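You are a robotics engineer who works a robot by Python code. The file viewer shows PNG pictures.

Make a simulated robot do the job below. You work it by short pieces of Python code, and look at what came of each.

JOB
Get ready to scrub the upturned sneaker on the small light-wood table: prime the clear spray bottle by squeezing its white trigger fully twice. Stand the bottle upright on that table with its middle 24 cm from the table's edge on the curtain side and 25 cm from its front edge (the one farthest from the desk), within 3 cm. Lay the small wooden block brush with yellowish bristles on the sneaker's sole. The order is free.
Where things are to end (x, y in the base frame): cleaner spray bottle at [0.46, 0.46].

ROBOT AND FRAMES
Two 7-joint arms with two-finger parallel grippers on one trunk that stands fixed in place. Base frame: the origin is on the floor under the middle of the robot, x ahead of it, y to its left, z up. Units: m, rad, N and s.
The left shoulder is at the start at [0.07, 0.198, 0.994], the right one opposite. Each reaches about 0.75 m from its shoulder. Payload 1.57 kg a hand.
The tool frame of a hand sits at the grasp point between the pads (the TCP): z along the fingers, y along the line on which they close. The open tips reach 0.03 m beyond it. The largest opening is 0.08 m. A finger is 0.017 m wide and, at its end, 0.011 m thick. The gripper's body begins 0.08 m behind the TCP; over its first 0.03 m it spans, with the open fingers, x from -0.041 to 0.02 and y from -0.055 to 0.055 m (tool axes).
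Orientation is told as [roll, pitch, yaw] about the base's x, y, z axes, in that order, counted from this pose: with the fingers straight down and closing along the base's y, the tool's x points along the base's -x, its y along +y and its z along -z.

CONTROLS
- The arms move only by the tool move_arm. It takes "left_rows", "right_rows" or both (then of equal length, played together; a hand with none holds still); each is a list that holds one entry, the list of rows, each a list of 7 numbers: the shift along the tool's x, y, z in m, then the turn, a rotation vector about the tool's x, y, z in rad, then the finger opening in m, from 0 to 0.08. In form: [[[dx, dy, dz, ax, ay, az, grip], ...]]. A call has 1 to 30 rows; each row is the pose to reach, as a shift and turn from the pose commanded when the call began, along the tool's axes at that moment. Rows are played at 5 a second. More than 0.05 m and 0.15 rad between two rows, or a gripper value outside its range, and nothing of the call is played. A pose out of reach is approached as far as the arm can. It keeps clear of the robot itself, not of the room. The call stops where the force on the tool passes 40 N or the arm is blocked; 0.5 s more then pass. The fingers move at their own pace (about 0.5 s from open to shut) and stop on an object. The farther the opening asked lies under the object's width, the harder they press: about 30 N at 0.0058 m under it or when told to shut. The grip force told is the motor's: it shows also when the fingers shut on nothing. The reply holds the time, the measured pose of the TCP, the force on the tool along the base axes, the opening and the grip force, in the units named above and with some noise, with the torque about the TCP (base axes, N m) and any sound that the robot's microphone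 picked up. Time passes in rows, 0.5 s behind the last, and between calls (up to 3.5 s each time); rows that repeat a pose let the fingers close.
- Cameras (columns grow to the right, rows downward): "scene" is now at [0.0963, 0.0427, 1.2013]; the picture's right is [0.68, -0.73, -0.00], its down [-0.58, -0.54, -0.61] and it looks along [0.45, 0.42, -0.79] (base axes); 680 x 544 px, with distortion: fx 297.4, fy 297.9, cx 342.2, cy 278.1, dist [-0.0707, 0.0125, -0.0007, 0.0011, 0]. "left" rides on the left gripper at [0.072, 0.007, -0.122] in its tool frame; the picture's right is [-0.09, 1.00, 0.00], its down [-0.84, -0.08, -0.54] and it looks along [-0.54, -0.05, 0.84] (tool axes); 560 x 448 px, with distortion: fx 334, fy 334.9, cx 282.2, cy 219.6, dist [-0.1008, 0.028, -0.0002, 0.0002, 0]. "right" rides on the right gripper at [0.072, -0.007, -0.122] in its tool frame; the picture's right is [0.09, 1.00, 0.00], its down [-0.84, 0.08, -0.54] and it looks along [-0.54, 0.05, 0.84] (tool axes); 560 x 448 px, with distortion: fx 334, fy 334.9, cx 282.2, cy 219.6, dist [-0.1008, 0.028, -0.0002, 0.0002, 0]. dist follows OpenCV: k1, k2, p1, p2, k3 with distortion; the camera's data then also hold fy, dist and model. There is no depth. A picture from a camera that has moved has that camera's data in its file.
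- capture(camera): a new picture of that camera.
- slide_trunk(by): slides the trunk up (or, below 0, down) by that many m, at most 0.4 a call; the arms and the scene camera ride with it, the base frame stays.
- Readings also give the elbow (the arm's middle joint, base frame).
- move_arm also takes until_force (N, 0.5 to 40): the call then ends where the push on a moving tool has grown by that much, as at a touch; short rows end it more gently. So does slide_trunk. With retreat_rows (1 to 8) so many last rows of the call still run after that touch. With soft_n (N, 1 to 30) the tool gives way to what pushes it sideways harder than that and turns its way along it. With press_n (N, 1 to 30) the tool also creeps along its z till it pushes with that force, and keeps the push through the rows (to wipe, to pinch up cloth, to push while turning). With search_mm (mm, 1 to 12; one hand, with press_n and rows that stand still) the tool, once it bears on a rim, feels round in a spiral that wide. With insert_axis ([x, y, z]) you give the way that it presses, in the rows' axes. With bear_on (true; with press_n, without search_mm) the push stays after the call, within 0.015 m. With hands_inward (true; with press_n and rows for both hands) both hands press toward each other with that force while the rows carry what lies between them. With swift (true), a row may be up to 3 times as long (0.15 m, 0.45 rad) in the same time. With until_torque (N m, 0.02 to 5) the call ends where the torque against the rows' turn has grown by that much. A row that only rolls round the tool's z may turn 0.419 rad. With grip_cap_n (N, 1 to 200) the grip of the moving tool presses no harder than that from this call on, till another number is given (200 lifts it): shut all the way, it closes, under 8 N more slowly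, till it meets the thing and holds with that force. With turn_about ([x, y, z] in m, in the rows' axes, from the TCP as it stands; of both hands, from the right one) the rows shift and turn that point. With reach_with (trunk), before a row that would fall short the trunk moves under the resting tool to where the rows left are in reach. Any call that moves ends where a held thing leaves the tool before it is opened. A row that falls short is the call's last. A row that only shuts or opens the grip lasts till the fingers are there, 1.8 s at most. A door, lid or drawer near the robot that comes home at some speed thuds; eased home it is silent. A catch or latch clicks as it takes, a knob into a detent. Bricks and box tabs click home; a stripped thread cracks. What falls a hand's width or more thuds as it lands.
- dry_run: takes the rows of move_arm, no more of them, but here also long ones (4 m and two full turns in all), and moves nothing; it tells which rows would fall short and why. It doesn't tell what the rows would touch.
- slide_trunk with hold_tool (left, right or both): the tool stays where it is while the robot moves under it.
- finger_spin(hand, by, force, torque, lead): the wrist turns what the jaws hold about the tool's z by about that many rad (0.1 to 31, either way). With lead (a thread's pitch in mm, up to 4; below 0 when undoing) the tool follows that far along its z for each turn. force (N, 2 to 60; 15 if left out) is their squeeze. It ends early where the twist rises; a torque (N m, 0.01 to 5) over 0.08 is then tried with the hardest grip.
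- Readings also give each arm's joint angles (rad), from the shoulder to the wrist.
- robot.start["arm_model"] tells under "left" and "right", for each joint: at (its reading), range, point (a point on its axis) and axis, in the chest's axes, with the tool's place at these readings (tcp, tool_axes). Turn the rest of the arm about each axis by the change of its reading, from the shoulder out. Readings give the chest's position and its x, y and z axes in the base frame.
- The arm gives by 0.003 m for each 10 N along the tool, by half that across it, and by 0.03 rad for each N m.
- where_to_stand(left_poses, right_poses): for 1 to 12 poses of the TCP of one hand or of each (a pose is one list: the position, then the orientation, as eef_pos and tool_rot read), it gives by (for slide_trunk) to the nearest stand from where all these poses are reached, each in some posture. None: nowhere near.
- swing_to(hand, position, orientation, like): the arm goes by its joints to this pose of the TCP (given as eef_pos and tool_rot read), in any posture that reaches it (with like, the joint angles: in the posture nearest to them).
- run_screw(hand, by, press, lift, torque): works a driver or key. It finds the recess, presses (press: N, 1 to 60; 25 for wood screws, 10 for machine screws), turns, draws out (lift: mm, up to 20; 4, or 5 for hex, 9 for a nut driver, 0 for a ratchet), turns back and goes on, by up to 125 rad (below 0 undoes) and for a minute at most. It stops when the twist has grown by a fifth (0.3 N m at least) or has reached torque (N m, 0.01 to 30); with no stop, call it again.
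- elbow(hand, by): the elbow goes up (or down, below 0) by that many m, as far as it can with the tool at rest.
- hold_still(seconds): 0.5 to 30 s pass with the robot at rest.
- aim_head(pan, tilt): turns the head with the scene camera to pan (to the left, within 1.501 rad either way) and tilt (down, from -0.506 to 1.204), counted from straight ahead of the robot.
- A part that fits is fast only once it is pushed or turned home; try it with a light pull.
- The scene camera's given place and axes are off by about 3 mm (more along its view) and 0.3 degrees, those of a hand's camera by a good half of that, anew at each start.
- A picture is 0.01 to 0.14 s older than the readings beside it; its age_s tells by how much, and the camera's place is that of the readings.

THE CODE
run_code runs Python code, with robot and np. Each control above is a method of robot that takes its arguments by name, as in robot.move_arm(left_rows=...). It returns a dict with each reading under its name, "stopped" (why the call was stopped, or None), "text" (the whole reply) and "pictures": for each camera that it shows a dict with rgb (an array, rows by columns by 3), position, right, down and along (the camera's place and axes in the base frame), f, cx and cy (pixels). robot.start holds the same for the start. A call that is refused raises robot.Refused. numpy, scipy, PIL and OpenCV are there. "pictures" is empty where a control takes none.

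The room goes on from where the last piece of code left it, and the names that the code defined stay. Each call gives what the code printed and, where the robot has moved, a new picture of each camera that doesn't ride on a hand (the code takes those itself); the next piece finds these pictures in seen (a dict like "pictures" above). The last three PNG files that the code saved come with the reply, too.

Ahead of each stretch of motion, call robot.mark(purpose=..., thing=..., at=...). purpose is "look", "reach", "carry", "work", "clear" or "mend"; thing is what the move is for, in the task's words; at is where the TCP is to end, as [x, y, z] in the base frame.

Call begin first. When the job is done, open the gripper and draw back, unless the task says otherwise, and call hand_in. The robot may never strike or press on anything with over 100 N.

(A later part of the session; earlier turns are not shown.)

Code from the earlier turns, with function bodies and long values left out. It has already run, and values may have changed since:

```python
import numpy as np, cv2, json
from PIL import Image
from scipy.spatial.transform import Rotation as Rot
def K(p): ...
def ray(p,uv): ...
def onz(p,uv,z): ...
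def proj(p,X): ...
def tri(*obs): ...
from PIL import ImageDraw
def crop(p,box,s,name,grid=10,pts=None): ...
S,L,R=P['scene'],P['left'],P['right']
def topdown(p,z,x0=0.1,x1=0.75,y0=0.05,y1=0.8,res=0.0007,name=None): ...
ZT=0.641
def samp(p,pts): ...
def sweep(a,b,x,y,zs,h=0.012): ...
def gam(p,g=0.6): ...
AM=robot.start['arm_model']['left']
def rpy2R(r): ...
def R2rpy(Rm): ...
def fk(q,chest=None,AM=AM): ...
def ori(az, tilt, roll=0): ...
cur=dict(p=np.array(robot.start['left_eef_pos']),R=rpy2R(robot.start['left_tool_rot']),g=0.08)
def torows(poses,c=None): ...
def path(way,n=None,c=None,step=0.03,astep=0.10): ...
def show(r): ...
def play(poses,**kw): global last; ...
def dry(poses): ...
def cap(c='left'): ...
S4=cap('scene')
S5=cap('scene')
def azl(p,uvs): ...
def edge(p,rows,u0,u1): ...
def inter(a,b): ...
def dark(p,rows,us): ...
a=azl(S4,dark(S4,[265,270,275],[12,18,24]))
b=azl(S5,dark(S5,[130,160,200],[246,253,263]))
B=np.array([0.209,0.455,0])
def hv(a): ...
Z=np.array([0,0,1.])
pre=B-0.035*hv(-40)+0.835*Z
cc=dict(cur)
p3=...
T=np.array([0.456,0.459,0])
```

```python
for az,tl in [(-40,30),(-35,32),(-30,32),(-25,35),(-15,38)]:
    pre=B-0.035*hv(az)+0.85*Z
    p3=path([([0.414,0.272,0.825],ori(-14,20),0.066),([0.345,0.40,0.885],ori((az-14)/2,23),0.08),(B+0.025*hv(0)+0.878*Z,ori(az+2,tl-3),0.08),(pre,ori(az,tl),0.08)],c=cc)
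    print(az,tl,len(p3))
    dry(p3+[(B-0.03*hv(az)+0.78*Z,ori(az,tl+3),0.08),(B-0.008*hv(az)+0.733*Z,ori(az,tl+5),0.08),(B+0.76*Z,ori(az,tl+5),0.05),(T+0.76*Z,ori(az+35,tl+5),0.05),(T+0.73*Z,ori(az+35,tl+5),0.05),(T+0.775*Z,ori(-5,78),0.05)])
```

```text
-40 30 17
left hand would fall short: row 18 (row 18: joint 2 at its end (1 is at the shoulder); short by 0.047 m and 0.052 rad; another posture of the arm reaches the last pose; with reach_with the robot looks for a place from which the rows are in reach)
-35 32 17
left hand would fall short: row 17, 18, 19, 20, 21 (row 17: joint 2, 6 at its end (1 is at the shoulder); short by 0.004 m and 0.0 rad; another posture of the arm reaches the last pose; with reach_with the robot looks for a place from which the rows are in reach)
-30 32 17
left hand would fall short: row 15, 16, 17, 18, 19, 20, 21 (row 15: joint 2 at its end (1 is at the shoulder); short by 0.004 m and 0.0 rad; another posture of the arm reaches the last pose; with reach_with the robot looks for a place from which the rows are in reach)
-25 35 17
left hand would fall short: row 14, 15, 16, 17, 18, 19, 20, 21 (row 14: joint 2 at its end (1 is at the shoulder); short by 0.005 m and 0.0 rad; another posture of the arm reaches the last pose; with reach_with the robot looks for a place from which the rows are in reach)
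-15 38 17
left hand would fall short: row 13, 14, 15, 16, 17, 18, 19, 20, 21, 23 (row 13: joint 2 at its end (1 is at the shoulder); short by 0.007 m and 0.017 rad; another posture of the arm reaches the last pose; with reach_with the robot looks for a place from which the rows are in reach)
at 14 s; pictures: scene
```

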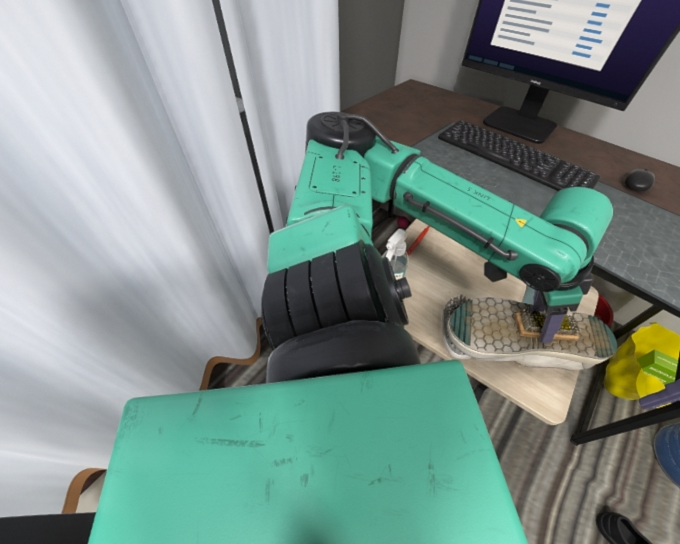

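```python
from scipy.optimize import minimize
RG=np.array(AM['range']);qnow=np.array(last['left_joint angles'])
_P=np.array(AM['point']);_A=np.array(AM['axis']);_A/=np.linalg.norm(_A,axis=1)[:,None]
Rc=np.array(robot.start['chest axes']).T;ch=np.array(robot.start['chest position'])
def rod(a,t):
    Kk=np.array([[0,-a[2],a[1]],[a[2],0,-a[0]],[-a[1],a[0],0]]);return np.eye(3)+np.sin(t)*Kk+(1-np.cos(t))*Kk@Kk
def fkj(q):
    Rm=Rc.copy();t=ch.copy();ps=[];as_=[]
    for i in range(7):
        ps.append(Rm@_P[i]+t);as_.append(Rm@_A[i]);Ri=rod(_A[i],q[i]-AM['at'][i]);t=t+Rm@(_P[i]-Ri@_P[i]);Rm=Rm@Ri
    p=Rm@np.array(AM['tcp'])+t;ps=np.array(ps);as_=np.array(as_)
    return p,Rm@np.array(AM['tool_axes']).T,np.r_[np.cross(as_,p-ps).T,as_.T],ps
print(fkj(qnow)[0],last['left_eef_pos'])
def ik(p,Rm,q0,it=300):
    q=q0.copy()
    for k in range(it):
        pp,RR,J,ps=fkj(q);e=np.r_[p-pp,Rot.from_matrix(Rm@RR.T).as_rotvec()];Ji=np.linalg.pinv(J)
        g=np.exp(-(q-RG[:,0])/0.15)-np.exp(-(RG[:,1]-q)/0.15);g/=np.abs(g).sum()
        dq=Ji@e+(np.eye(7)-Ji@J)@g*0.05*(k<it-5);q+=dq/max(1,np.abs(dq).max()/0.1)
    return q.round(2),round(np.minimum(q-RG[:,0],RG[:,1]-q).min(),2),ps[3].round(3)
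for az,tl in [(-60,35),(-50,35),(-40,40),(-40,30),(-40,20),(-40,10),(-40,0)]:
    for nm,p in [('pre',B-0.035*hv(az)+0.85*Z),('g',B-0.005*hv(az)+0.735*Z)]:
        print(az,tl,nm,ik(p,ori(az,tl),qnow))
for az in (-25,-5,20):
    print(az,ik(T+0.775*Z,ori(az,78),qnow),ik(T+0.735*Z,ori(az,30),qnow))
```

```text
[0.42323864 0.272748   0.76851731] [0.419, 0.2675, 0.7771]
-60 35 pre (array([ 1.41,  2.38, -1.33,  1.87,  2.33, -1.62, -1.49]), np.float64(0.19), array([-0.088,  0.391,  1.026]))
-60 35 g (array([ 1.19,  2.28, -1.61,  1.94,  2.35, -1.17, -1.68]), np.float64(0.28), array([-0.063,  0.406,  1.045]))
-50 35 pre (array([ 1.56,  2.47, -1.37,  1.98,  2.26, -1.59, -1.3 ]), np.float64(0.09), array([-0.109,  0.375,  1.002]))
-50 35 g (array([ 1.12,  2.35, -1.6 ,  2.01,  2.41, -1.02, -1.59]), np.float64(0.21), array([-0.071,  0.395,  1.06 ]))
-40 40 pre (array([ 1.6 ,  2.59, -1.4 ,  2.04,  2.29, -1.51, -1.2 ]), np.float64(-0.02), array([-0.128,  0.353,  0.992]))
-40 40 g (array([ 1.16,  2.42, -1.67,  2.03,  2.5 , -0.94, -1.57]), np.float64(0.15), array([-0.086,  0.385,  1.059]))
-40 30 pre (array([ 1.71,  2.55, -1.37,  2.14,  2.09, -1.61, -1.03]), np.float64(0.01), array([-0.122,  0.359,  0.972]))
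-40 30 g (array([ 0.94,  2.42, -1.53,  2.15,  2.41, -0.81, -1.41]), np.float64(0.15), array([-0.066,  0.385,  1.094]))
-40 20 pre (array([ 1.69,  2.51, -1.34,  2.23,  1.97, -1.66, -0.92]), np.float64(0.05), array([-0.116,  0.367,  0.978]))
-40 20 g (array([ 0.82,  2.42, -1.42,  2.26,  2.2 , -0.76, -1.16]), np.float64(0.14), array([-0.052,  0.383,  1.113]))
-40 10 pre (array([ 1.59,  2.47, -1.3 ,  2.3 ,  1.88, -1.67, -0.83]), np.float64(0.1), array([-0.109,  0.375,  0.998]))
-40 10 g (array([ 0.88,  2.4 , -1.41,  2.36,  1.86, -0.87, -0.83]), np.float64(0.16), array([-0.055,  0.388,  1.102]))
-40 0 pre (array([ 1.44,  2.42, -1.24,  2.36,  1.81, -1.67, -0.73]), np.float64(0.15), array([-0.098,  0.383,  1.025]))
-40 0 g (array([ 0.89,  2.33, -1.39,  2.41,  1.64, -1.02, -0.6 ]), np.float64(0.1), array([-0.046,  0.398,  1.093]))
-25 (array([ 0.51,  1.75, -1.4 ,  1.66,  0.89,  0.82,  0.49]), np.float64(0.82), array([0.066, 0.449, 1.01 ])) (array([ 0.64,  1.67, -0.91,  1.75,  1.83, -0.81, -0.44]), np.float64(0.76), array([0.082, 0.449, 1.006]))
-5 (array([ 2.2 ,  2.2 , -2.63,  1.93,  0.47,  0.13,  0.54]), np.float64(-0.06), array([-0.025,  0.409,  0.894])) (array([ 0.58,  1.74, -0.95,  1.93,  1.46, -0.67,  0.23]), np.float64(0.58), array([0.072, 0.448, 1.019]))
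20 (array([ 1.04,  1.77, -1.88,  1.91, -0.92, -0.77,  2.57]), np.float64(0.43), array([0.046, 0.448, 0.998])) (array([ 0.45,  1.72, -0.88,  2.03,  1.02, -0.78,  1.01]), np.float64(0.49), array([0.079, 0.449, 1.016]))
at 14 s; pictures: none, as the robot has not moved
```

```python
for az,tl in [(-45,27),(-50,30),(-45,20)]:
    pre=B-0.03*hv(az)+0.85*Z
    p3=path([([0.414,0.272,0.825],ori(-14,20),0.066),([0.345,0.385,0.88],ori((az-14)/2,22),0.08),(B+0.03*hv(-25)+0.878*Z,ori(az+2,tl-3),0.08),(pre,ori(az,tl),0.08)],c=cc)
    print(az,tl,len(p3))
    dry(p3+[(B-0.03*hv(az)+0.82*Z,ori(az,tl+1),0.08),(B-0.03*hv(az)+0.79*Z,ori(az,tl+3),0.08),(B-0.02*hv(az)+0.76*Z,ori(az,tl+4),0.08),(B-0.008*hv(az)+0.74*Z,ori(az,tl+5),0.08),(B+0.77*Z,ori(az,tl+5),0.05),(T+0.77*Z,ori(18,tl+5),0.05),(T+0.74*Z,ori(18,tl+5),0.05),(T+0.76*Z,ori(20,55),0.05),(T+0.78*Z-0.03*hv(20),ori(20,76),0.05)])
```

```text
-45 27 16
every row is in reach
-50 30 16
every row is in reach
-45 20 16
every row is in reach
at 14 s; pictures: scene
```

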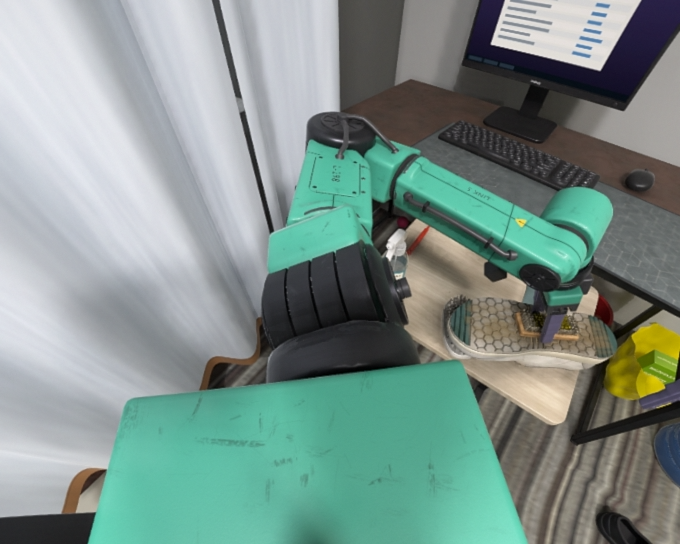

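```python
az,tl=-45,27
robot.mark(purpose='clear',thing='small wooden block brush',at=[0.414,0.272,0.825])
play([(cur['p'],cur['R'],0.062)])
pre=B-0.03*hv(az)+0.855*Z
robot.mark(purpose='reach',thing='clear spray bottle',at=[0.204,0.46,0.74])
p3=path([([0.414,0.272,0.825],ori(-14,20),0.066),([0.345,0.385,0.88],ori((az-14)/2,22),0.08),(B+0.03*hv(-25)+0.878*Z,ori(az+2,tl-3),0.08),(pre,ori(az,tl),0.08)],n=18)
play(p3)
L5=cap();crop(gam(L5,1.5),(0,0,560,448),2,'l.png',grid=20)
```

```text
{'stopped': None, 'clock': 14.9, 'left_eef_pos': [0.4188, 0.2674, 0.7766], 'left_tool_rot': [-0.001, -0.353, -0.246], 'left_ft_force': [0.3, 0.0, 0.4], 'left_mean force': [0.05, 0.27, 0.22], 'left_ft_torque': [-0.01, 0.02, 0.0], 'left_grip_width': 0.0624, 'left_finger_force': 0.0, 'left_joint angles': [0.353, 1.527, -0.503, 2.386, 1.236, -1.208, 0.637], 'left_elbow': [0.1018, 0.4442, 0.9826], "left joints allow a turn about the tool's z of": [3.665, -2.443], 'chest position': [-0.0064, -0.007, 0.9972]}
{'left_mean force': [0.05, 0.27, 0.22], 'right_mean force': [0.05, 0.51, -0.11], "left joints allow a turn about the tool's z of": [3.665, -2.443]}
err [-0.0002 -0.0001 -0.0005] [ 0.001 -0.002 -0.001]
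{'stopped': None, 'clock': 18.8, 'left_eef_pos': [0.1881, 0.4753, 0.8576], 'left_tool_rot': [0.002, -0.469, -0.786], 'left_ft_force': [-0.1, -0.2, 0.1], 'left_ft_torque': [0.01, -0.02, -0.02], 'left_grip_width': 0.0769, 'left_finger_force': 0.0, 'left_joint angles': [1.3, 2.503, -1.274, 2.077, 2.264, -1.412, -1.208], 'left_elbow': [-0.1063, 0.3689, 1.0505], "left joints allow a turn about the tool's z of": [1.92, -4.189], 'chest position': [-0.0084, -0.0052, 0.9981]}
{"left joints allow a turn about the tool's z of": [1.92, -4.189]}
err [ 0.0003 -0.0009  0.0026] [0.003 0.    0.   ]
at 19 s; pictures: scene, l.png
```

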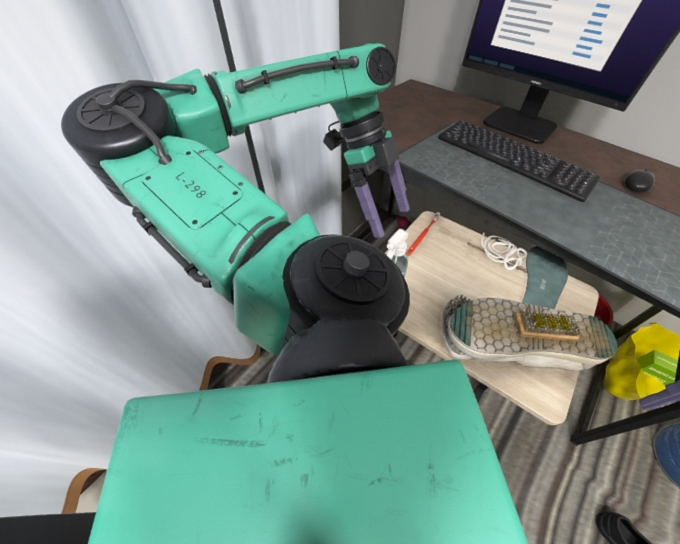

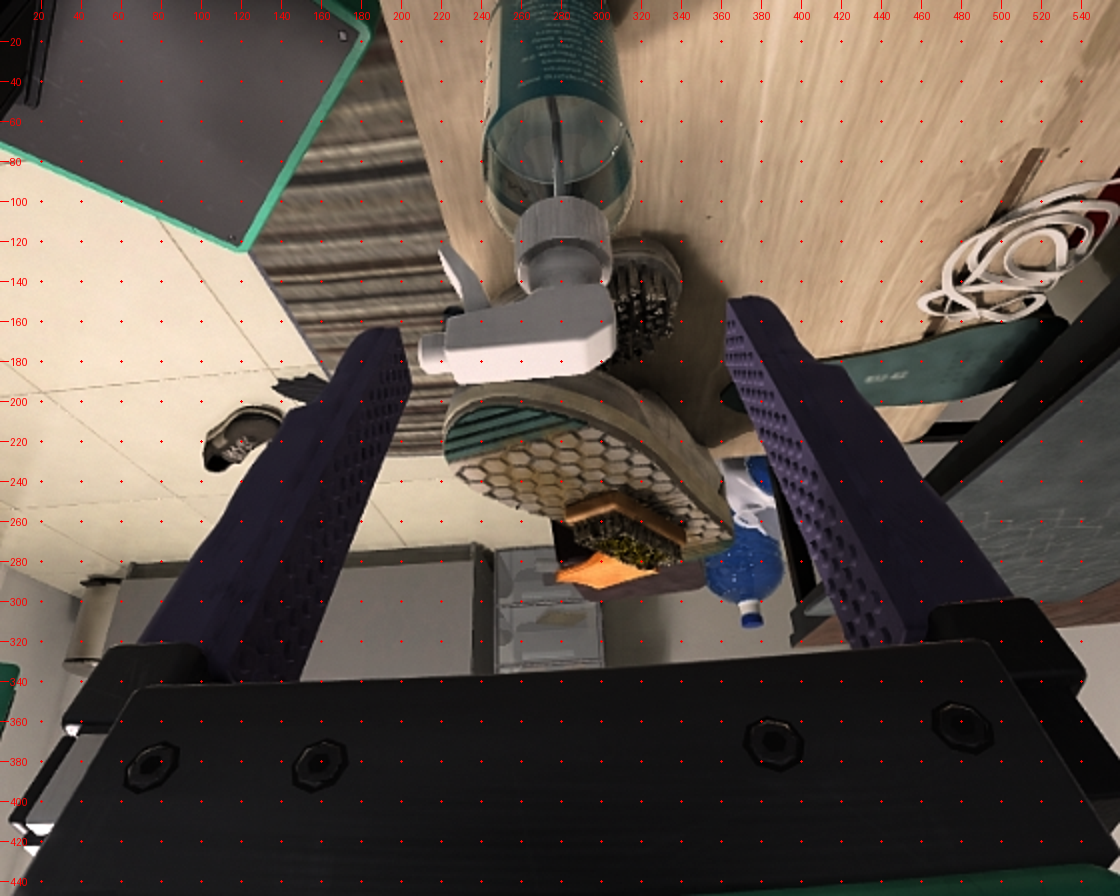

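```python
crop(L5,(195,60,330,200),8,'l.png')
print('nozzle',tri((S4,(212.7,270)),(S5,(388,247)),(L5,(209,177))))
print('tip',tri((S4,(220.5,281)),(L5,(220,128))))
print('top fl',tri((S4,(208.5,263.5)),(S5,(387.5,240)),(L5,(223,175))))
# axis from silhouettes
def sil(p,uv):
    o,d=ray(p,uv);d2=d[:2]/np.linalg.norm(d[:2]);n=np.array([-d2[1],d2[0]]);return n,n@o[:2]
obs=[(L5,(241.5,70),1),(L5,(316,70),-1),(L5,(249,5),1),(L5,(305.5,5),-1),(S4,(225.5,296),-1),(S4,(249,285),1)]
A=[];b=[]
for p,uv,s in obs:
    n,c=sil(p,uv);A.append([*n,-s]);b.append(c)
x=np.linalg.lstsq(np.array(A),np.array(b),rcond=None)[0];print(x,np.array(A)@x-b)
def sideview(p,O,u,name,ur=(-0.05,0.06),zr=(0.69,0.83),res=0.00015,off=np.zeros(3),g=1.0):
    us=np.arange(*ur,res);zs=np.arange(zr[1],zr[0],-res);ZZ,U=np.meshgrid(zs,us,indexing='ij')
    pts=(O+off+U[...,None]*u+ZZ[...,None]*Z).reshape(-1,3)
    c=(pts-p['position']); c=np.stack([c@p['right'],c@p['down'],c@p['along']],1)
    x=c[:,0]/c[:,2];y=c[:,1]/c[:,2];r2=x*x+y*y;k1,k2,p1,p2,_=p['dist'];f=1+k1*r2+k2*r2*r2
    uu=p['f']*(x*f+2*p1*x*y+p2*(r2+2*x*x))+p['cx'];v=p['fy']*(y*f+p1*(r2+2*y*y)+2*p2*x*y)+p['cy']
    im=Image.fromarray(cv2.remap(gam(p,g)['rgb'],uu.reshape(U.shape).astype('f4'),v.reshape(U.shape).astype('f4'),cv2.INTER_CUBIC));d=ImageDraw.Draw(im)
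    for a in np.arange(ur[0],ur[1],0.01):
        X=(a-ur[0])/res;d.text((X,0),'%d'%round(a*1000),fill=(255,0,0))
        for z in np.arange(zr[0],zr[1],0.01):
            Y=(zr[1]-z)/res;d.ellipse([X-1.5,Y-1.5,X+1.5,Y+1.5],fill=(255,0,0));d.text((2,Y),'%d'%round(z*1000),fill=(255,0,0))
    im.save(name);return im
sideview(L5,np.array([x[0],x[1],0]),hv(-133),'a.png')
```

```text
nozzle (array([0.1791, 0.4241, 0.8133]), [0.5, 1.0, 1.6])
tip (array([0.1815, 0.4277, 0.7747]), [0.4, 1.0])
top fl (array([0.1807, 0.4368, 0.8187]), [0.5, 0.7, 0.9])
[0.21021234 0.45545987 0.02601139] [ 0.00159066  0.0003587  -0.00226676  0.00014395 -0.00070129  0.00047746]
at 19 s; pictures: l.png, a.png
```

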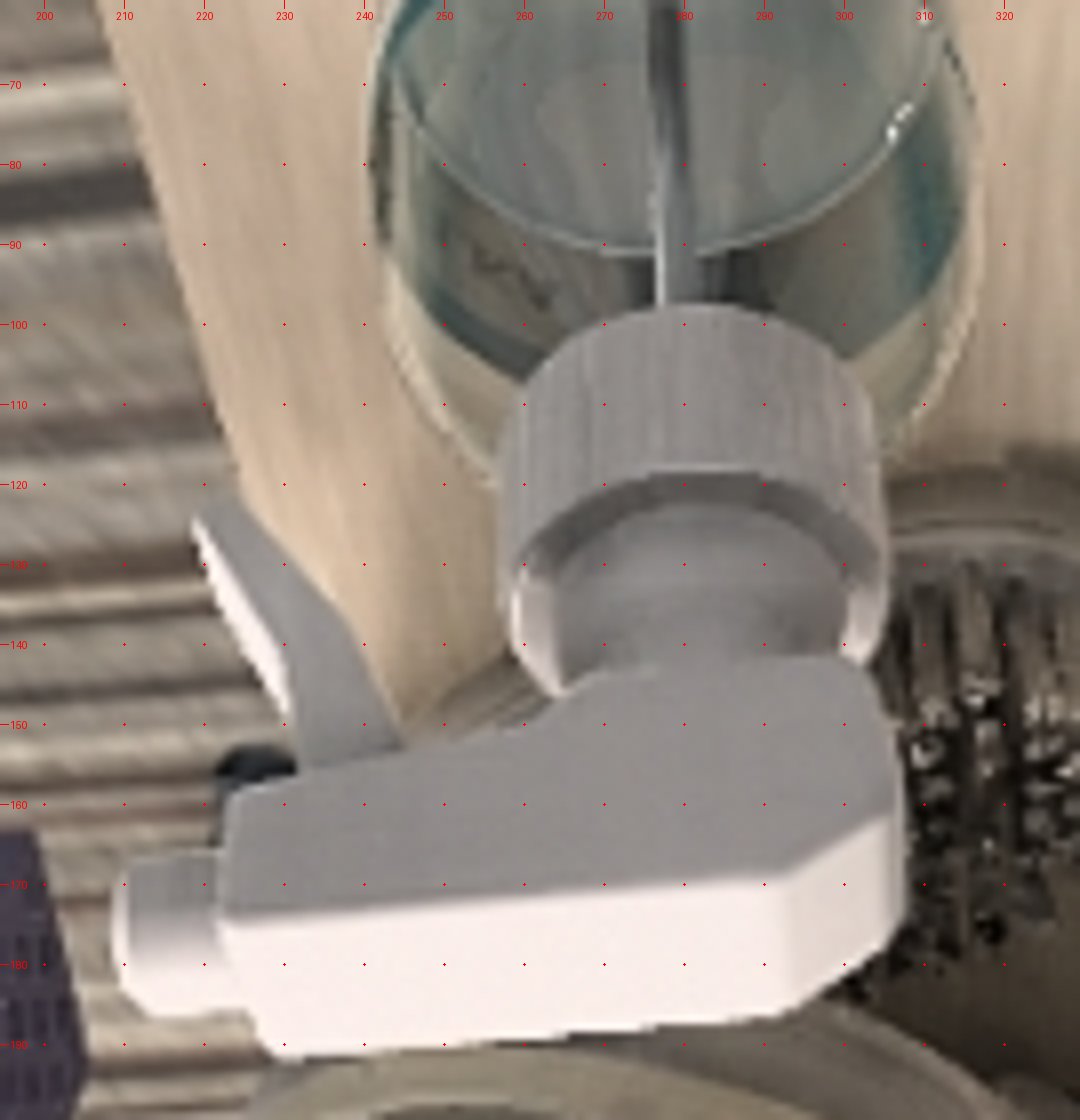

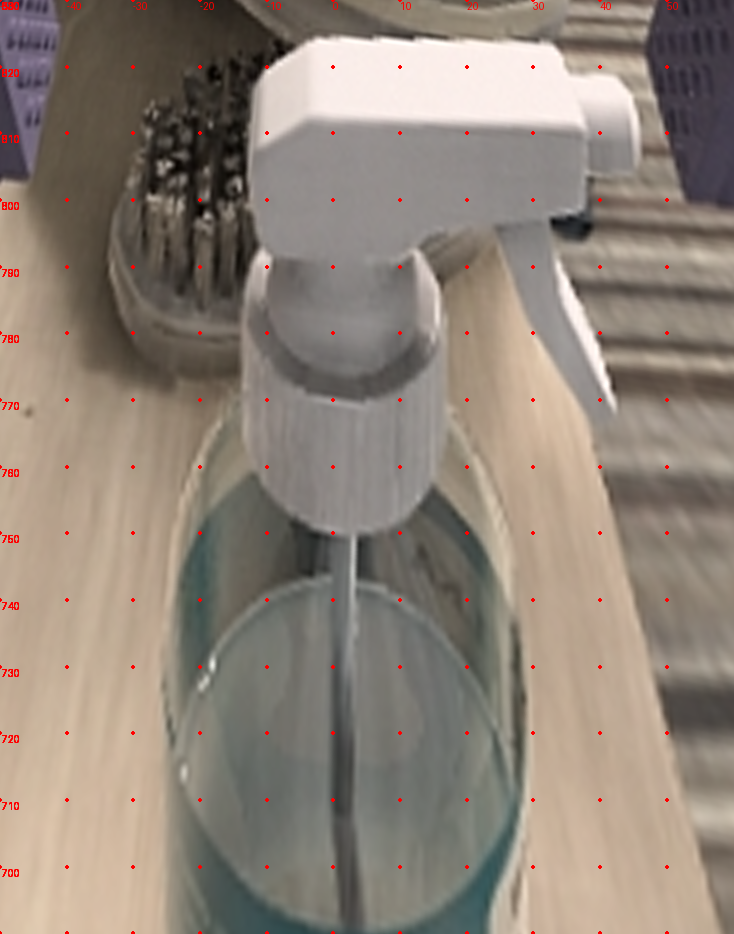

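```python
B=np.array([0.2092,0.4544,0]);f=hv(-45);u=hv(-135)
p4=path([(B-0.036*f+0.008*u+0.80*Z,ori(-45,31),0.08),(B-0.025*f+0.004*u+0.758*Z,ori(-45,35),0.08),(B-0.009*f+0.729*Z,ori(-45,37),0.08)],n=9)
t=robot.dry_run(left_rows=[torows(p4)])['text'];print(t)
if 'every row' in t:
    play(p4)
    L6=cap();crop(gam(L6,1.0),(0,0,560,448),2,'l.png',grid=20)
```

```text
every row is in reach
{'stopped': None, 'clock': 21.4, 'left_eef_pos': [0.2023, 0.4599, 0.7308], 'left_tool_rot': [-0.001, -0.635, -0.788], 'left_ft_force': [-0.6, 0.7, 0.2], 'left_ft_torque': [-0.02, 0.02, 0.02], 'left_grip_width': 0.0769, 'left_finger_force': 0.0, 'left_joint angles': [1.445, 2.395, -1.766, 2.012, 2.197, -1.108, -1.422], 'left_elbow': [-0.0953, 0.3879, 1.0122], "left joints allow a turn about the tool's z of": [1.745, -4.887], 'chest position': [-0.0082, -0.0051, 0.998]}
{"left joints allow a turn about the tool's z of": [1.745, -4.887]}
err [-0.0005 -0.0009  0.0018] [ 0.007  0.008 -0.003]
at 21 s; pictures: scene, l.png
```

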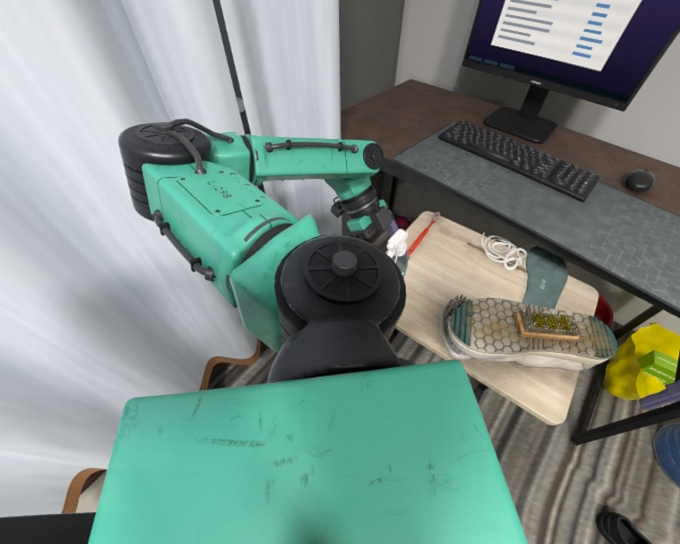

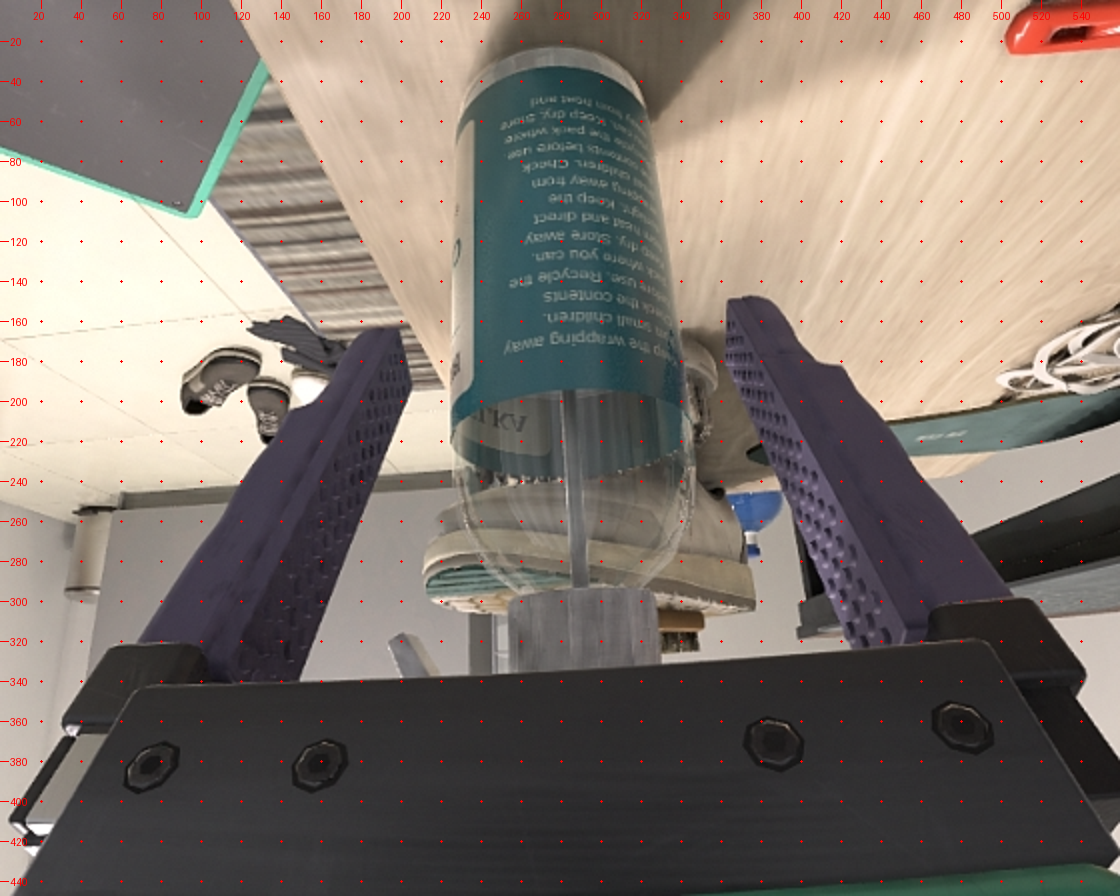

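```python
play([(cur['p'],cur['R'],0.0)],grip_cap_n=15)
L7=cap()
def dist_line(pts,q):
    pts=np.array(pts)[:,:2];m=pts.mean(0);n=np.linalg.svd(pts-m)[2][1];return abs((np.array(q)-m)@n).round(4),((pts-m)@n).round(3)
eL=[onz(L,uv,ZT) for uv in [(391,0),(440,56),(478,102)]]+[onz(S,(213,307),ZT)]
eF=[onz(L,uv,ZT) for uv in [(220,0),(174,73)]]+[onz(S,uv,ZT) for uv in [(300,330),(410,326)]]
for q in [(0.46,0.46),(0.456,0.459)]: print(dist_line(eL,q),dist_line(eF,q))
sideview(L7,B,hv(-135),'a.png',zr=(0.62,0.80),res=0.0002)
```

```text
{'stopped': None, 'clock': 23.4, 'left_eef_pos': [0.2021, 0.46, 0.7306], 'left_tool_rot': [-0.005, -0.642, -0.786], 'left_ft_force': [0.1, 0.3, -0.1], 'left_mean force': [-0.07, 0.09, 0.05], 'left_ft_torque': [0.06, 0.04, -0.02], 'left_grip_width': 0.0521, 'left_finger_force': 14.3, 'left_joint angles': [1.447, 2.393, -1.768, 2.005, 2.201, -1.114, -1.428], 'left_elbow': [-0.0949, 0.3873, 1.0057], "left joints allow a turn about the tool's z of": [1.745, -4.887], 'chest position': [-0.0083, -0.005, 0.9981]}
{'left_mean force': [-0.07, 0.09, 0.05], 'right_mean force': [0.02, 0.1, -0.16], "left joints allow a turn about the tool's z of": [1.745, -4.887]}
err [-0.0007 -0.0008  0.0016] [-0.     0.005 -0.004]
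(np.float64(0.2431), array([-0., -0.,  0.,  0.])) (np.float64(0.2525), array([-0.001, -0.001,  0.001,  0.   ]))
(np.float64(0.2409), array([-0., -0.,  0.,  0.])) (np.float64(0.249), array([-0.001, -0.001,  0.001,  0.   ]))
at 23 s; pictures: scene, a.png
```

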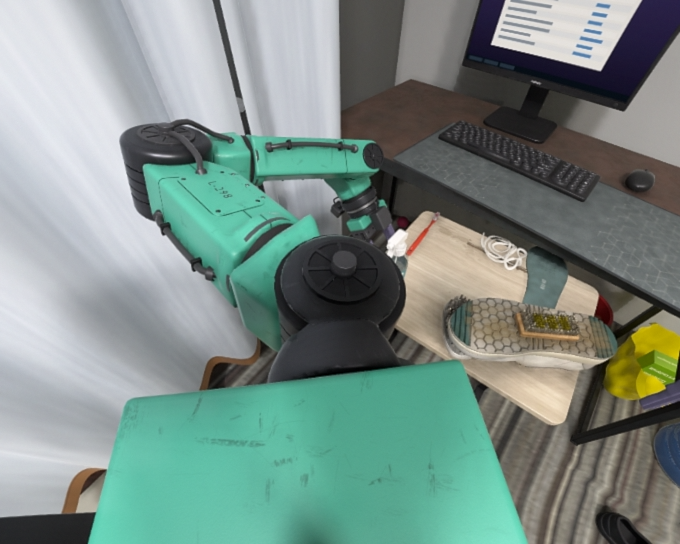

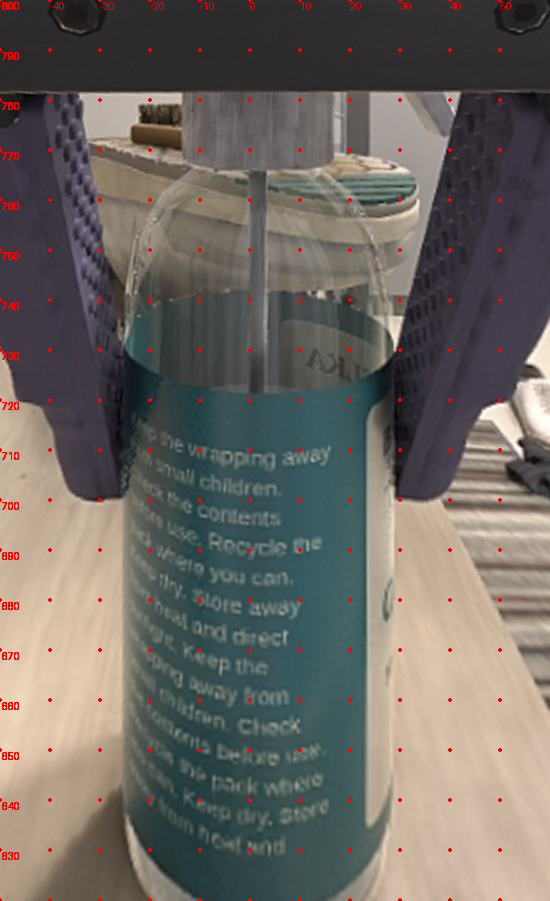

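```python
T=np.array([0.457,0.460,0]);AZ=18
robot.mark(purpose='carry',thing='clear spray bottle to its spot on the table',at=[*map(float,(T-0.009*hv(AZ)+0.73*Z).round(3))])
p5=path([(B+np.array([0.003,0.006,0])+0.757*Z,ori(-43,37),0),(np.array([0.33,0.475,0.775]),ori(-14,37),0),(T-0.016*hv(AZ)+0.758*Z,ori(AZ-1,37),0),(T-0.009*hv(AZ)+0.739*Z,ori(AZ,37),0)],n=18)
t=robot.dry_run(left_rows=[torows(p5+[(T-0.009*hv(AZ)+0.73*Z,ori(AZ,37),0)]+[(T-0.03*hv(AZ)+(0.73+0.008*k)*Z,ori(AZ,37+5.5*k),0) for k in range(1,8)])])['text'];print(t)
if 'every row' in t:
    play(p5)
    L8=cap();crop(L8,(0,0,560,448),2,'l.png',grid=20)
```

```text
every row is in reach
{'stopped': None, 'clock': 27.6, 'left_eef_pos': [0.4453, 0.4557, 0.7417], 'left_tool_rot': [0.007, -0.641, 0.31], 'left_ft_force': [0.6, -0.8, -2.4], 'left_ft_torque': [0.01, 0.03, 0.02], 'left_grip_width': 0.0521, 'left_finger_force': 14.6, 'left_joint angles': [0.998, 1.751, -1.494, 2.075, 0.778, -0.682, 1.098], 'left_elbow': [0.0548, 0.4469, 1.0054], "left joints allow a turn about the tool's z of": [6.283, -1.92], 'chest position': [-0.0059, -0.0063, 0.9978]}
{"left joints allow a turn about the tool's z of": [6.283, -1.92]}
err [-0.0031 -0.0015  0.0027] [0.004 0.006 0.   ]
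at 28 s; pictures: scene, l.png
```

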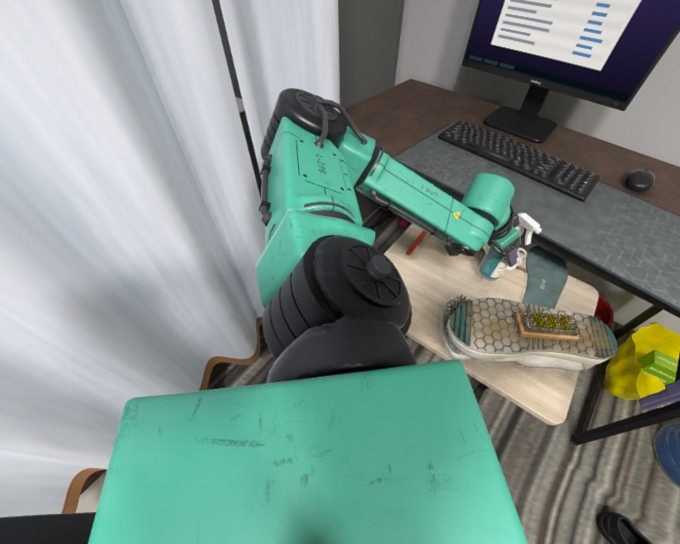

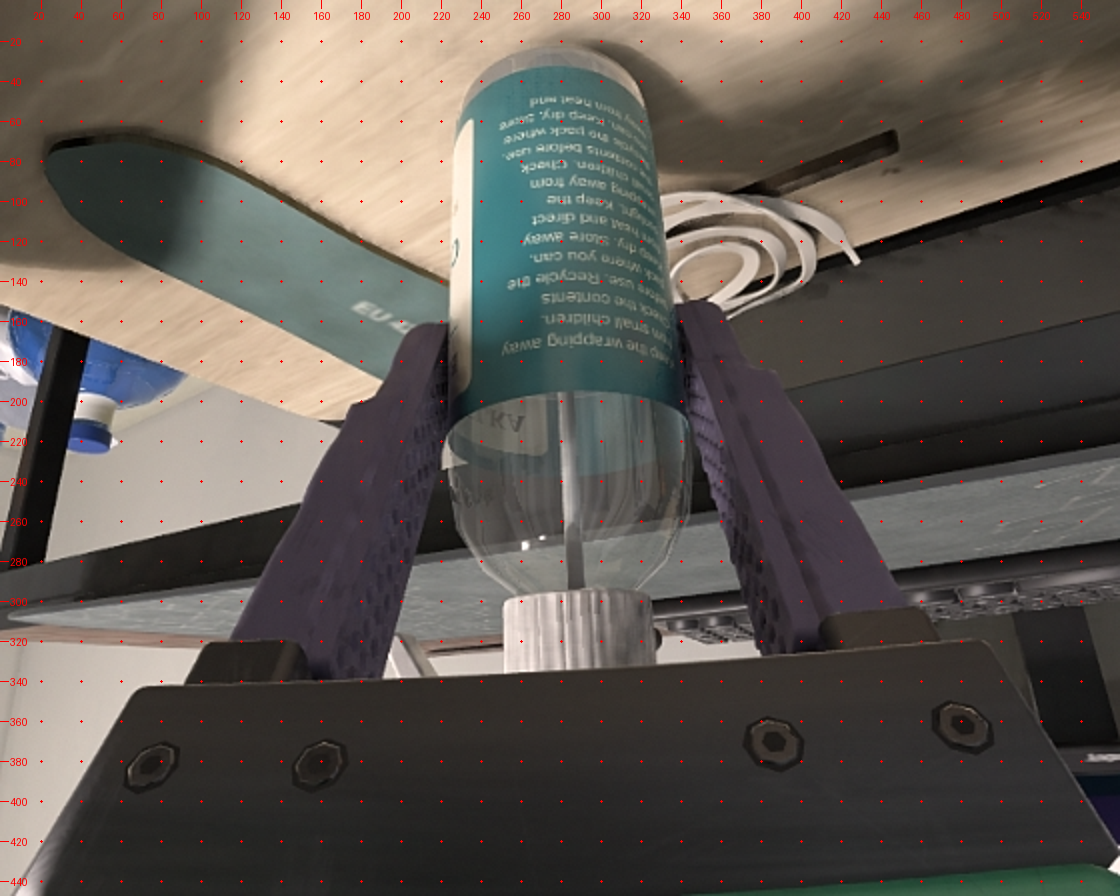

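```python
p=cur['p'].copy();Rk=cur['R'].copy()
play([(p+np.array([0.002,0.001,0])*min(1,k/3)+np.array([0,0,-0.0025*k]),Rk,0) for k in range(1,8)],until_force=3.0)
L9=cap();crop(L9,(0,0,560,448),2,'l.png',grid=20)
```

```text
{'stopped': "stopped in row 6 (left hand): the force on the tool changed by as much as was asked; the commanded pose now lies on the row's line, as far along as the tool got", 'clock': 29.3, 'left_eef_pos': [0.4487, 0.4566, 0.7321], 'left_tool_rot': [0.007, -0.647, 0.311], 'left_ft_force': [0.4, -0.2, -0.6], 'left_ft_torque': [-0.03, 0.0, 0.04], 'left_grip_width': 0.0521, 'left_finger_force': 14.8, 'left_joint angles': [0.984, 1.724, -1.513, 2.042, 0.733, -0.654, 1.133], 'left_elbow': [0.0611, 0.4456, 1.0008], "left joints allow a turn about the tool's z of": [6.283, -1.92], 'chest position': [-0.0061, -0.0065, 0.9978]}
{"left joints allow a turn about the tool's z of": [6.283, -1.92], 'stopped in row 6 (left hand)': "the force on the tool changed by as much as was asked; the commanded pose now lies on the row's line, as far along as the tool got"}
err [-0.0017 -0.0016  0.0106] [0.006 0.001 0.001]
at 29 s; pictures: scene, l.png
```

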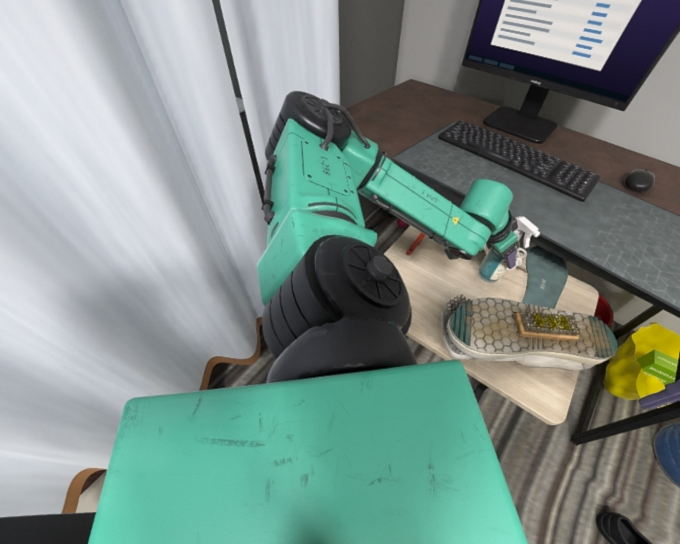

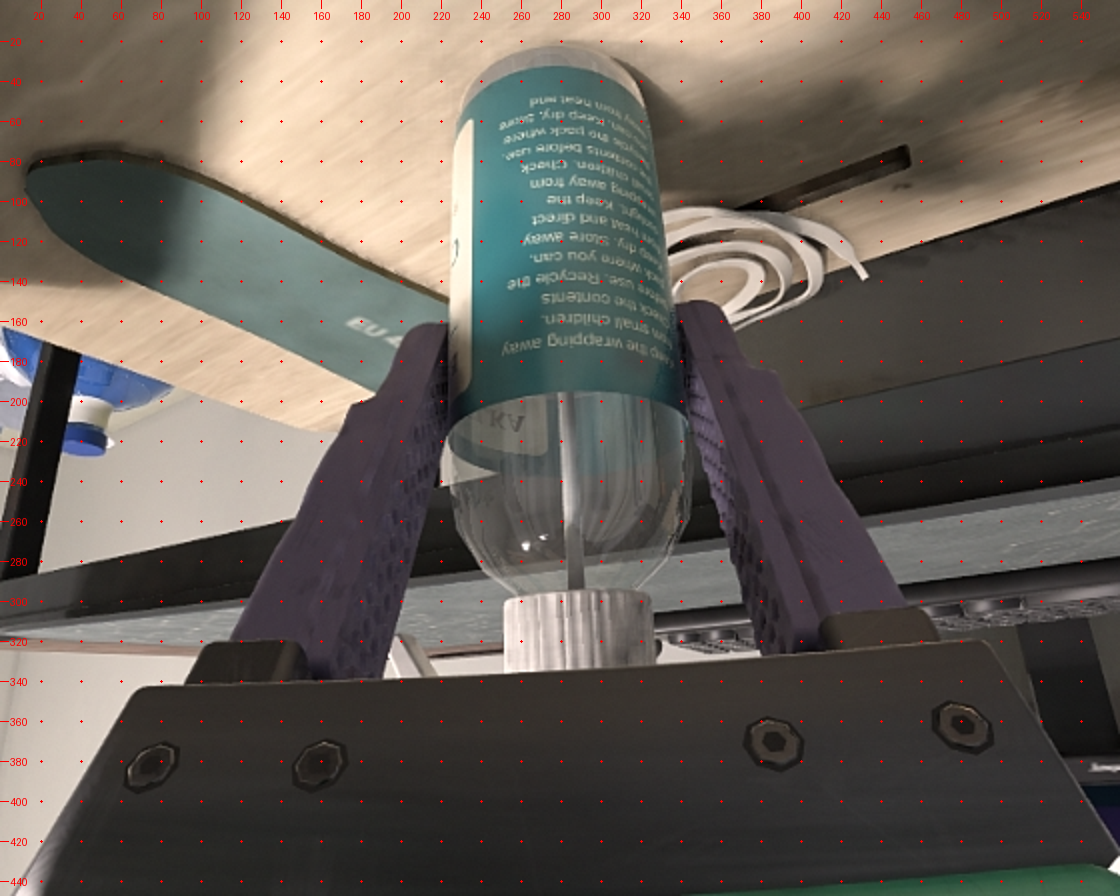

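```python
robot.mark(purpose='reach',thing="spray bottle's white trigger",at=[0.448,0.443,0.783])
play([(cur['p'],cur['R'],0.08)])
L10=cap()
Bc=np.array([0.4573,0.4594,0]);f=hv(18);u=hv(-72)
sideview(L10,Bc,u,'a.png',zr=(0.62,0.80),res=0.0002)
def tipose(w,uu,z,tl,az=18,back=0.03):
    Rm=ori(az,tl);return Bc+w*f+uu*u+z*Z-back*Rm[:,2],Rm
p6=path([(*tipose(-0.013,0.007,0.742,51),0.08),(*tipose(-0.006,0.013,0.773,63),0.08),(*tipose(0,0.013,0.777,66,back=0.015),0.076)],n=10)
dry(p6)
```

```text
{'stopped': None, 'clock': 29.9, 'left_eef_pos': [0.4487, 0.4562, 0.7323], 'left_tool_rot': [0.009, -0.649, 0.311], 'left_ft_force': [0.4, -0.4, 0.2], 'left_mean force': [0.39, 0.22, -0.14], 'left_ft_torque': [-0.02, 0.0, -0.01], 'left_grip_width': 0.0799, 'left_finger_force': 0.0, 'left_joint angles': [0.984, 1.726, -1.515, 2.044, 0.728, -0.654, 1.136], 'left_elbow': [0.0611, 0.4456, 1.0008], "left joints allow a turn about the tool's z of": [6.283, -1.92], 'chest position': [-0.006, -0.0066, 0.9978]}
{'left_mean force': [0.39, 0.22, -0.14], 'right_mean force': [-0.18, -0.28, 0.33], "left joints allow a turn about the tool's z of": [6.283, -1.92]}
err [ 0.     -0.0004  0.0002] [ 0.002 -0.001  0.001]
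every row is in reach
at 30 s; pictures: scene, a.png
```

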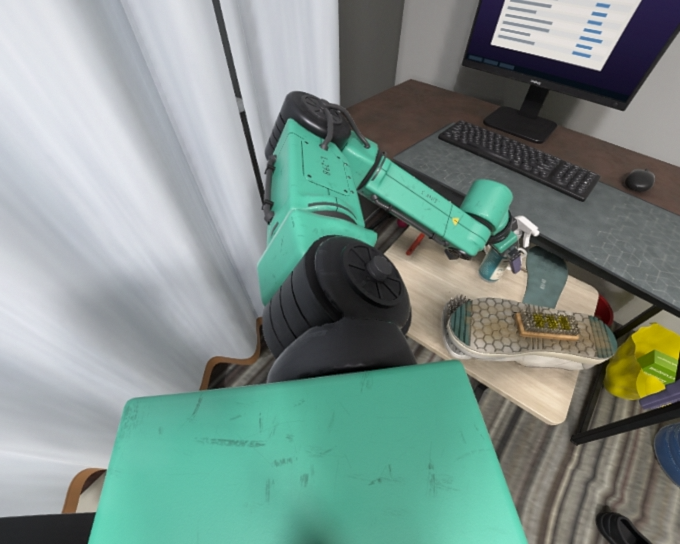

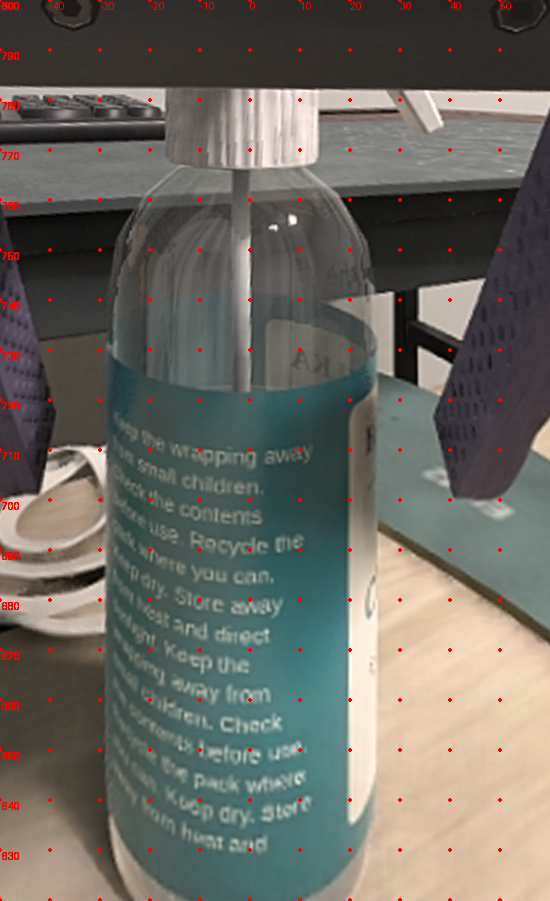

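```python
Bc=Bc-0.0015*u
p6=path([(*tipose(-0.013,0.007,0.742,51),0.08),(*tipose(-0.006,0.013,0.773,63),0.08),(*tipose(0,0.013,0.777,66,back=0.015),0.074)],n=11)
play(p6)
L11=cap();crop(L11,(0,0,560,448),2,'l.png',grid=20)
sideview(L11,Bc,u,'a.png',zr=(0.72,0.83),ur=(-0.06,0.08),res=0.00015)
```

```text
{'stopped': None, 'clock': 33.0, 'left_eef_pos': [0.4493, 0.4457, 0.78], 'left_tool_rot': [-0.004, -1.148, 0.315], 'left_ft_force': [0.0, 1.1, -0.3], 'left_ft_torque': [-0.01, -0.01, -0.05], 'left_grip_width': 0.0748, 'left_finger_force': 0.0, 'left_joint angles': [1.351, 1.862, -2.051, 2.033, -0.539, -0.52, 2.121], 'left_elbow': [0.019, 0.4444, 0.994], "left joints allow a turn about the tool's z of": [6.283, -1.396], 'chest position': [-0.0063, -0.0065, 0.9978]}
{"left joints allow a turn about the tool's z of": [6.283, -1.396]}
err [ 0.0015  0.0015 -0.0031] [-0.003  0.003 -0.003]
at 33 s; pictures: scene, l.png, a.png
```

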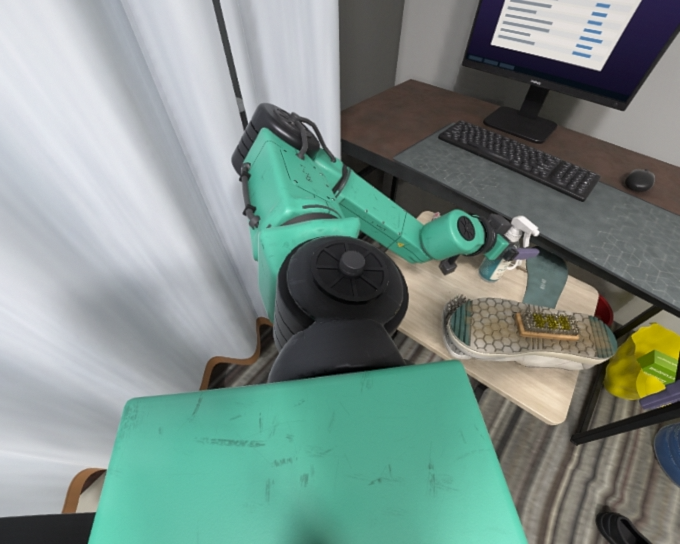

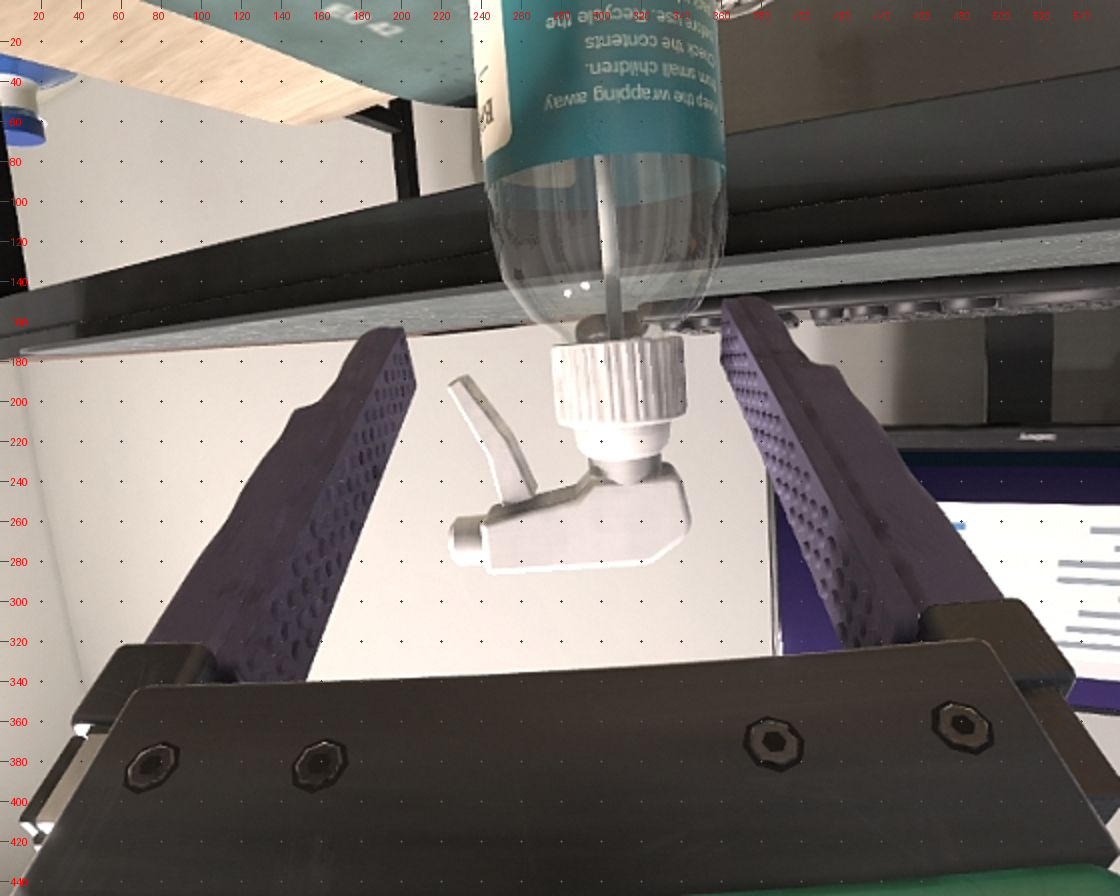

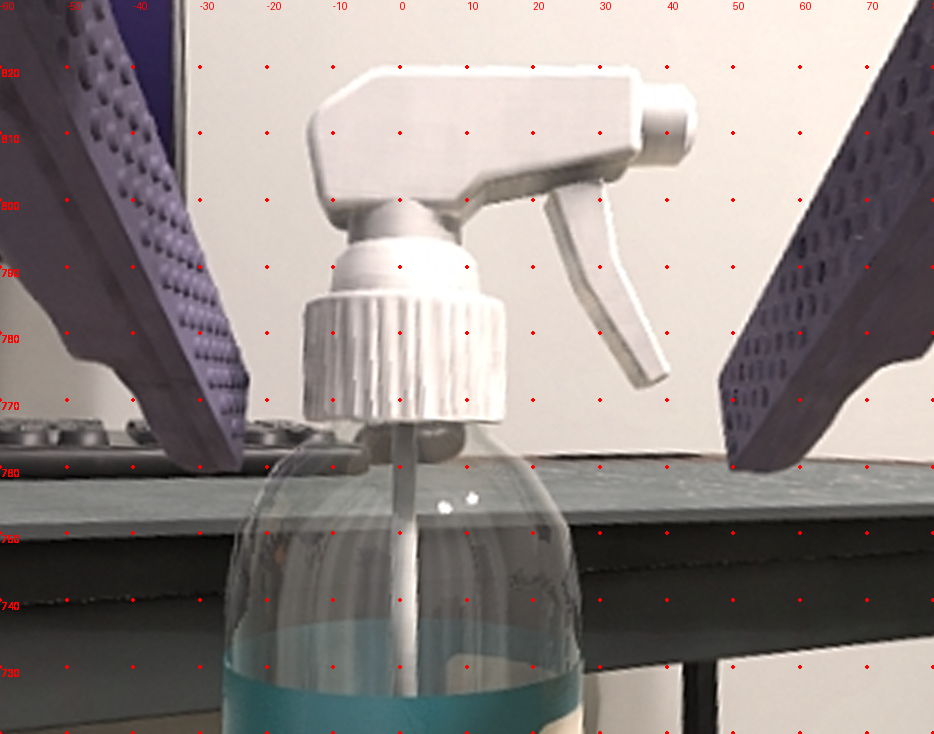

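```python
robot.mark(purpose='work',thing="spray bottle's white trigger, first full squeeze",at=[0.447,0.452,0.784])
p0=cur['p'].copy();Rs=cur['R'].copy();ps=p0+0.004*Z
sq=[(p0+0.002*Z,Rs,0.067),(ps,Rs,0.060),(ps,Rs,0.055),(ps-0.0015*u,Rs,0.050),(ps-0.0035*u,Rs,0.045),(ps-0.006*u,Rs,0.040),(ps-0.007*u,Rs,0.034),(ps-0.007*u,Rs,0.027),(ps-0.007*u,Rs,0.027)]
r=play(sq,grip_cap_n=40);print(r['text'][-400:])
L12=cap();sideview(L12,Bc,u,'a.png',zr=(0.72,0.83),ur=(-0.06,0.08),res=0.00015);crop(L12,(0,0,560,448),2,'l.png',grid=0)
```

```text
{'stopped': None, 'clock': 35.4, 'left_eef_pos': [0.4465, 0.4516, 0.7867], 'left_tool_rot': [-0.002, -1.148, 0.312], 'left_ft_force': [0.2, -0.9, 0.1], 'left_mean force': [0.01, -0.47, -0.1], 'left_ft_torque': [-0.07, 0.03, 0.03], 'left_grip_width': 0.0419, 'left_finger_force': 24.4, 'left_joint angles': [1.353, 1.885, -2.039, 2.032, -0.539, -0.492, 2.114], 'left_elbow': [0.0137, 0.444, 0.9943], "left joints allow a turn about the tool's z of": [6.283, -1.396], 'chest position': [-0.0063, -0.0067, 0.9978]}
{'left_mean force': [0.01, -0.47, -0.1], 'right_mean force': [0.11, -0.65, -0.16], "left joints allow a turn about the tool's z of": [6.283, -1.396], 'heard': 'click'}
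err [ 0.0008  0.0007 -0.0004] [-0.002  0.003 -0.004]
_finger_force: 0.0
right_joint angles: [1.868, 0.15, -1.539, 1.3, -1.306, 1.724, -1.969]
right_elbow: [0.3088, -0.2094, 1.0709]
left joints allow a turn about the tool's z of: [6.283, -1.396]
trunk travel left (down, up): [-0.567, 0.373]
chest position: [-0.0063, -0.0067, 0.9978]
chest axes: [[1.0, 0.0, 0.0068], [0.0, 1.0, 0.007], [-0.0068, -0.007, 1.0]]
head pan, tilt: [1.449, 0.918]
heard: click
at 35 s; pictures: scene, a.png, l.png
```

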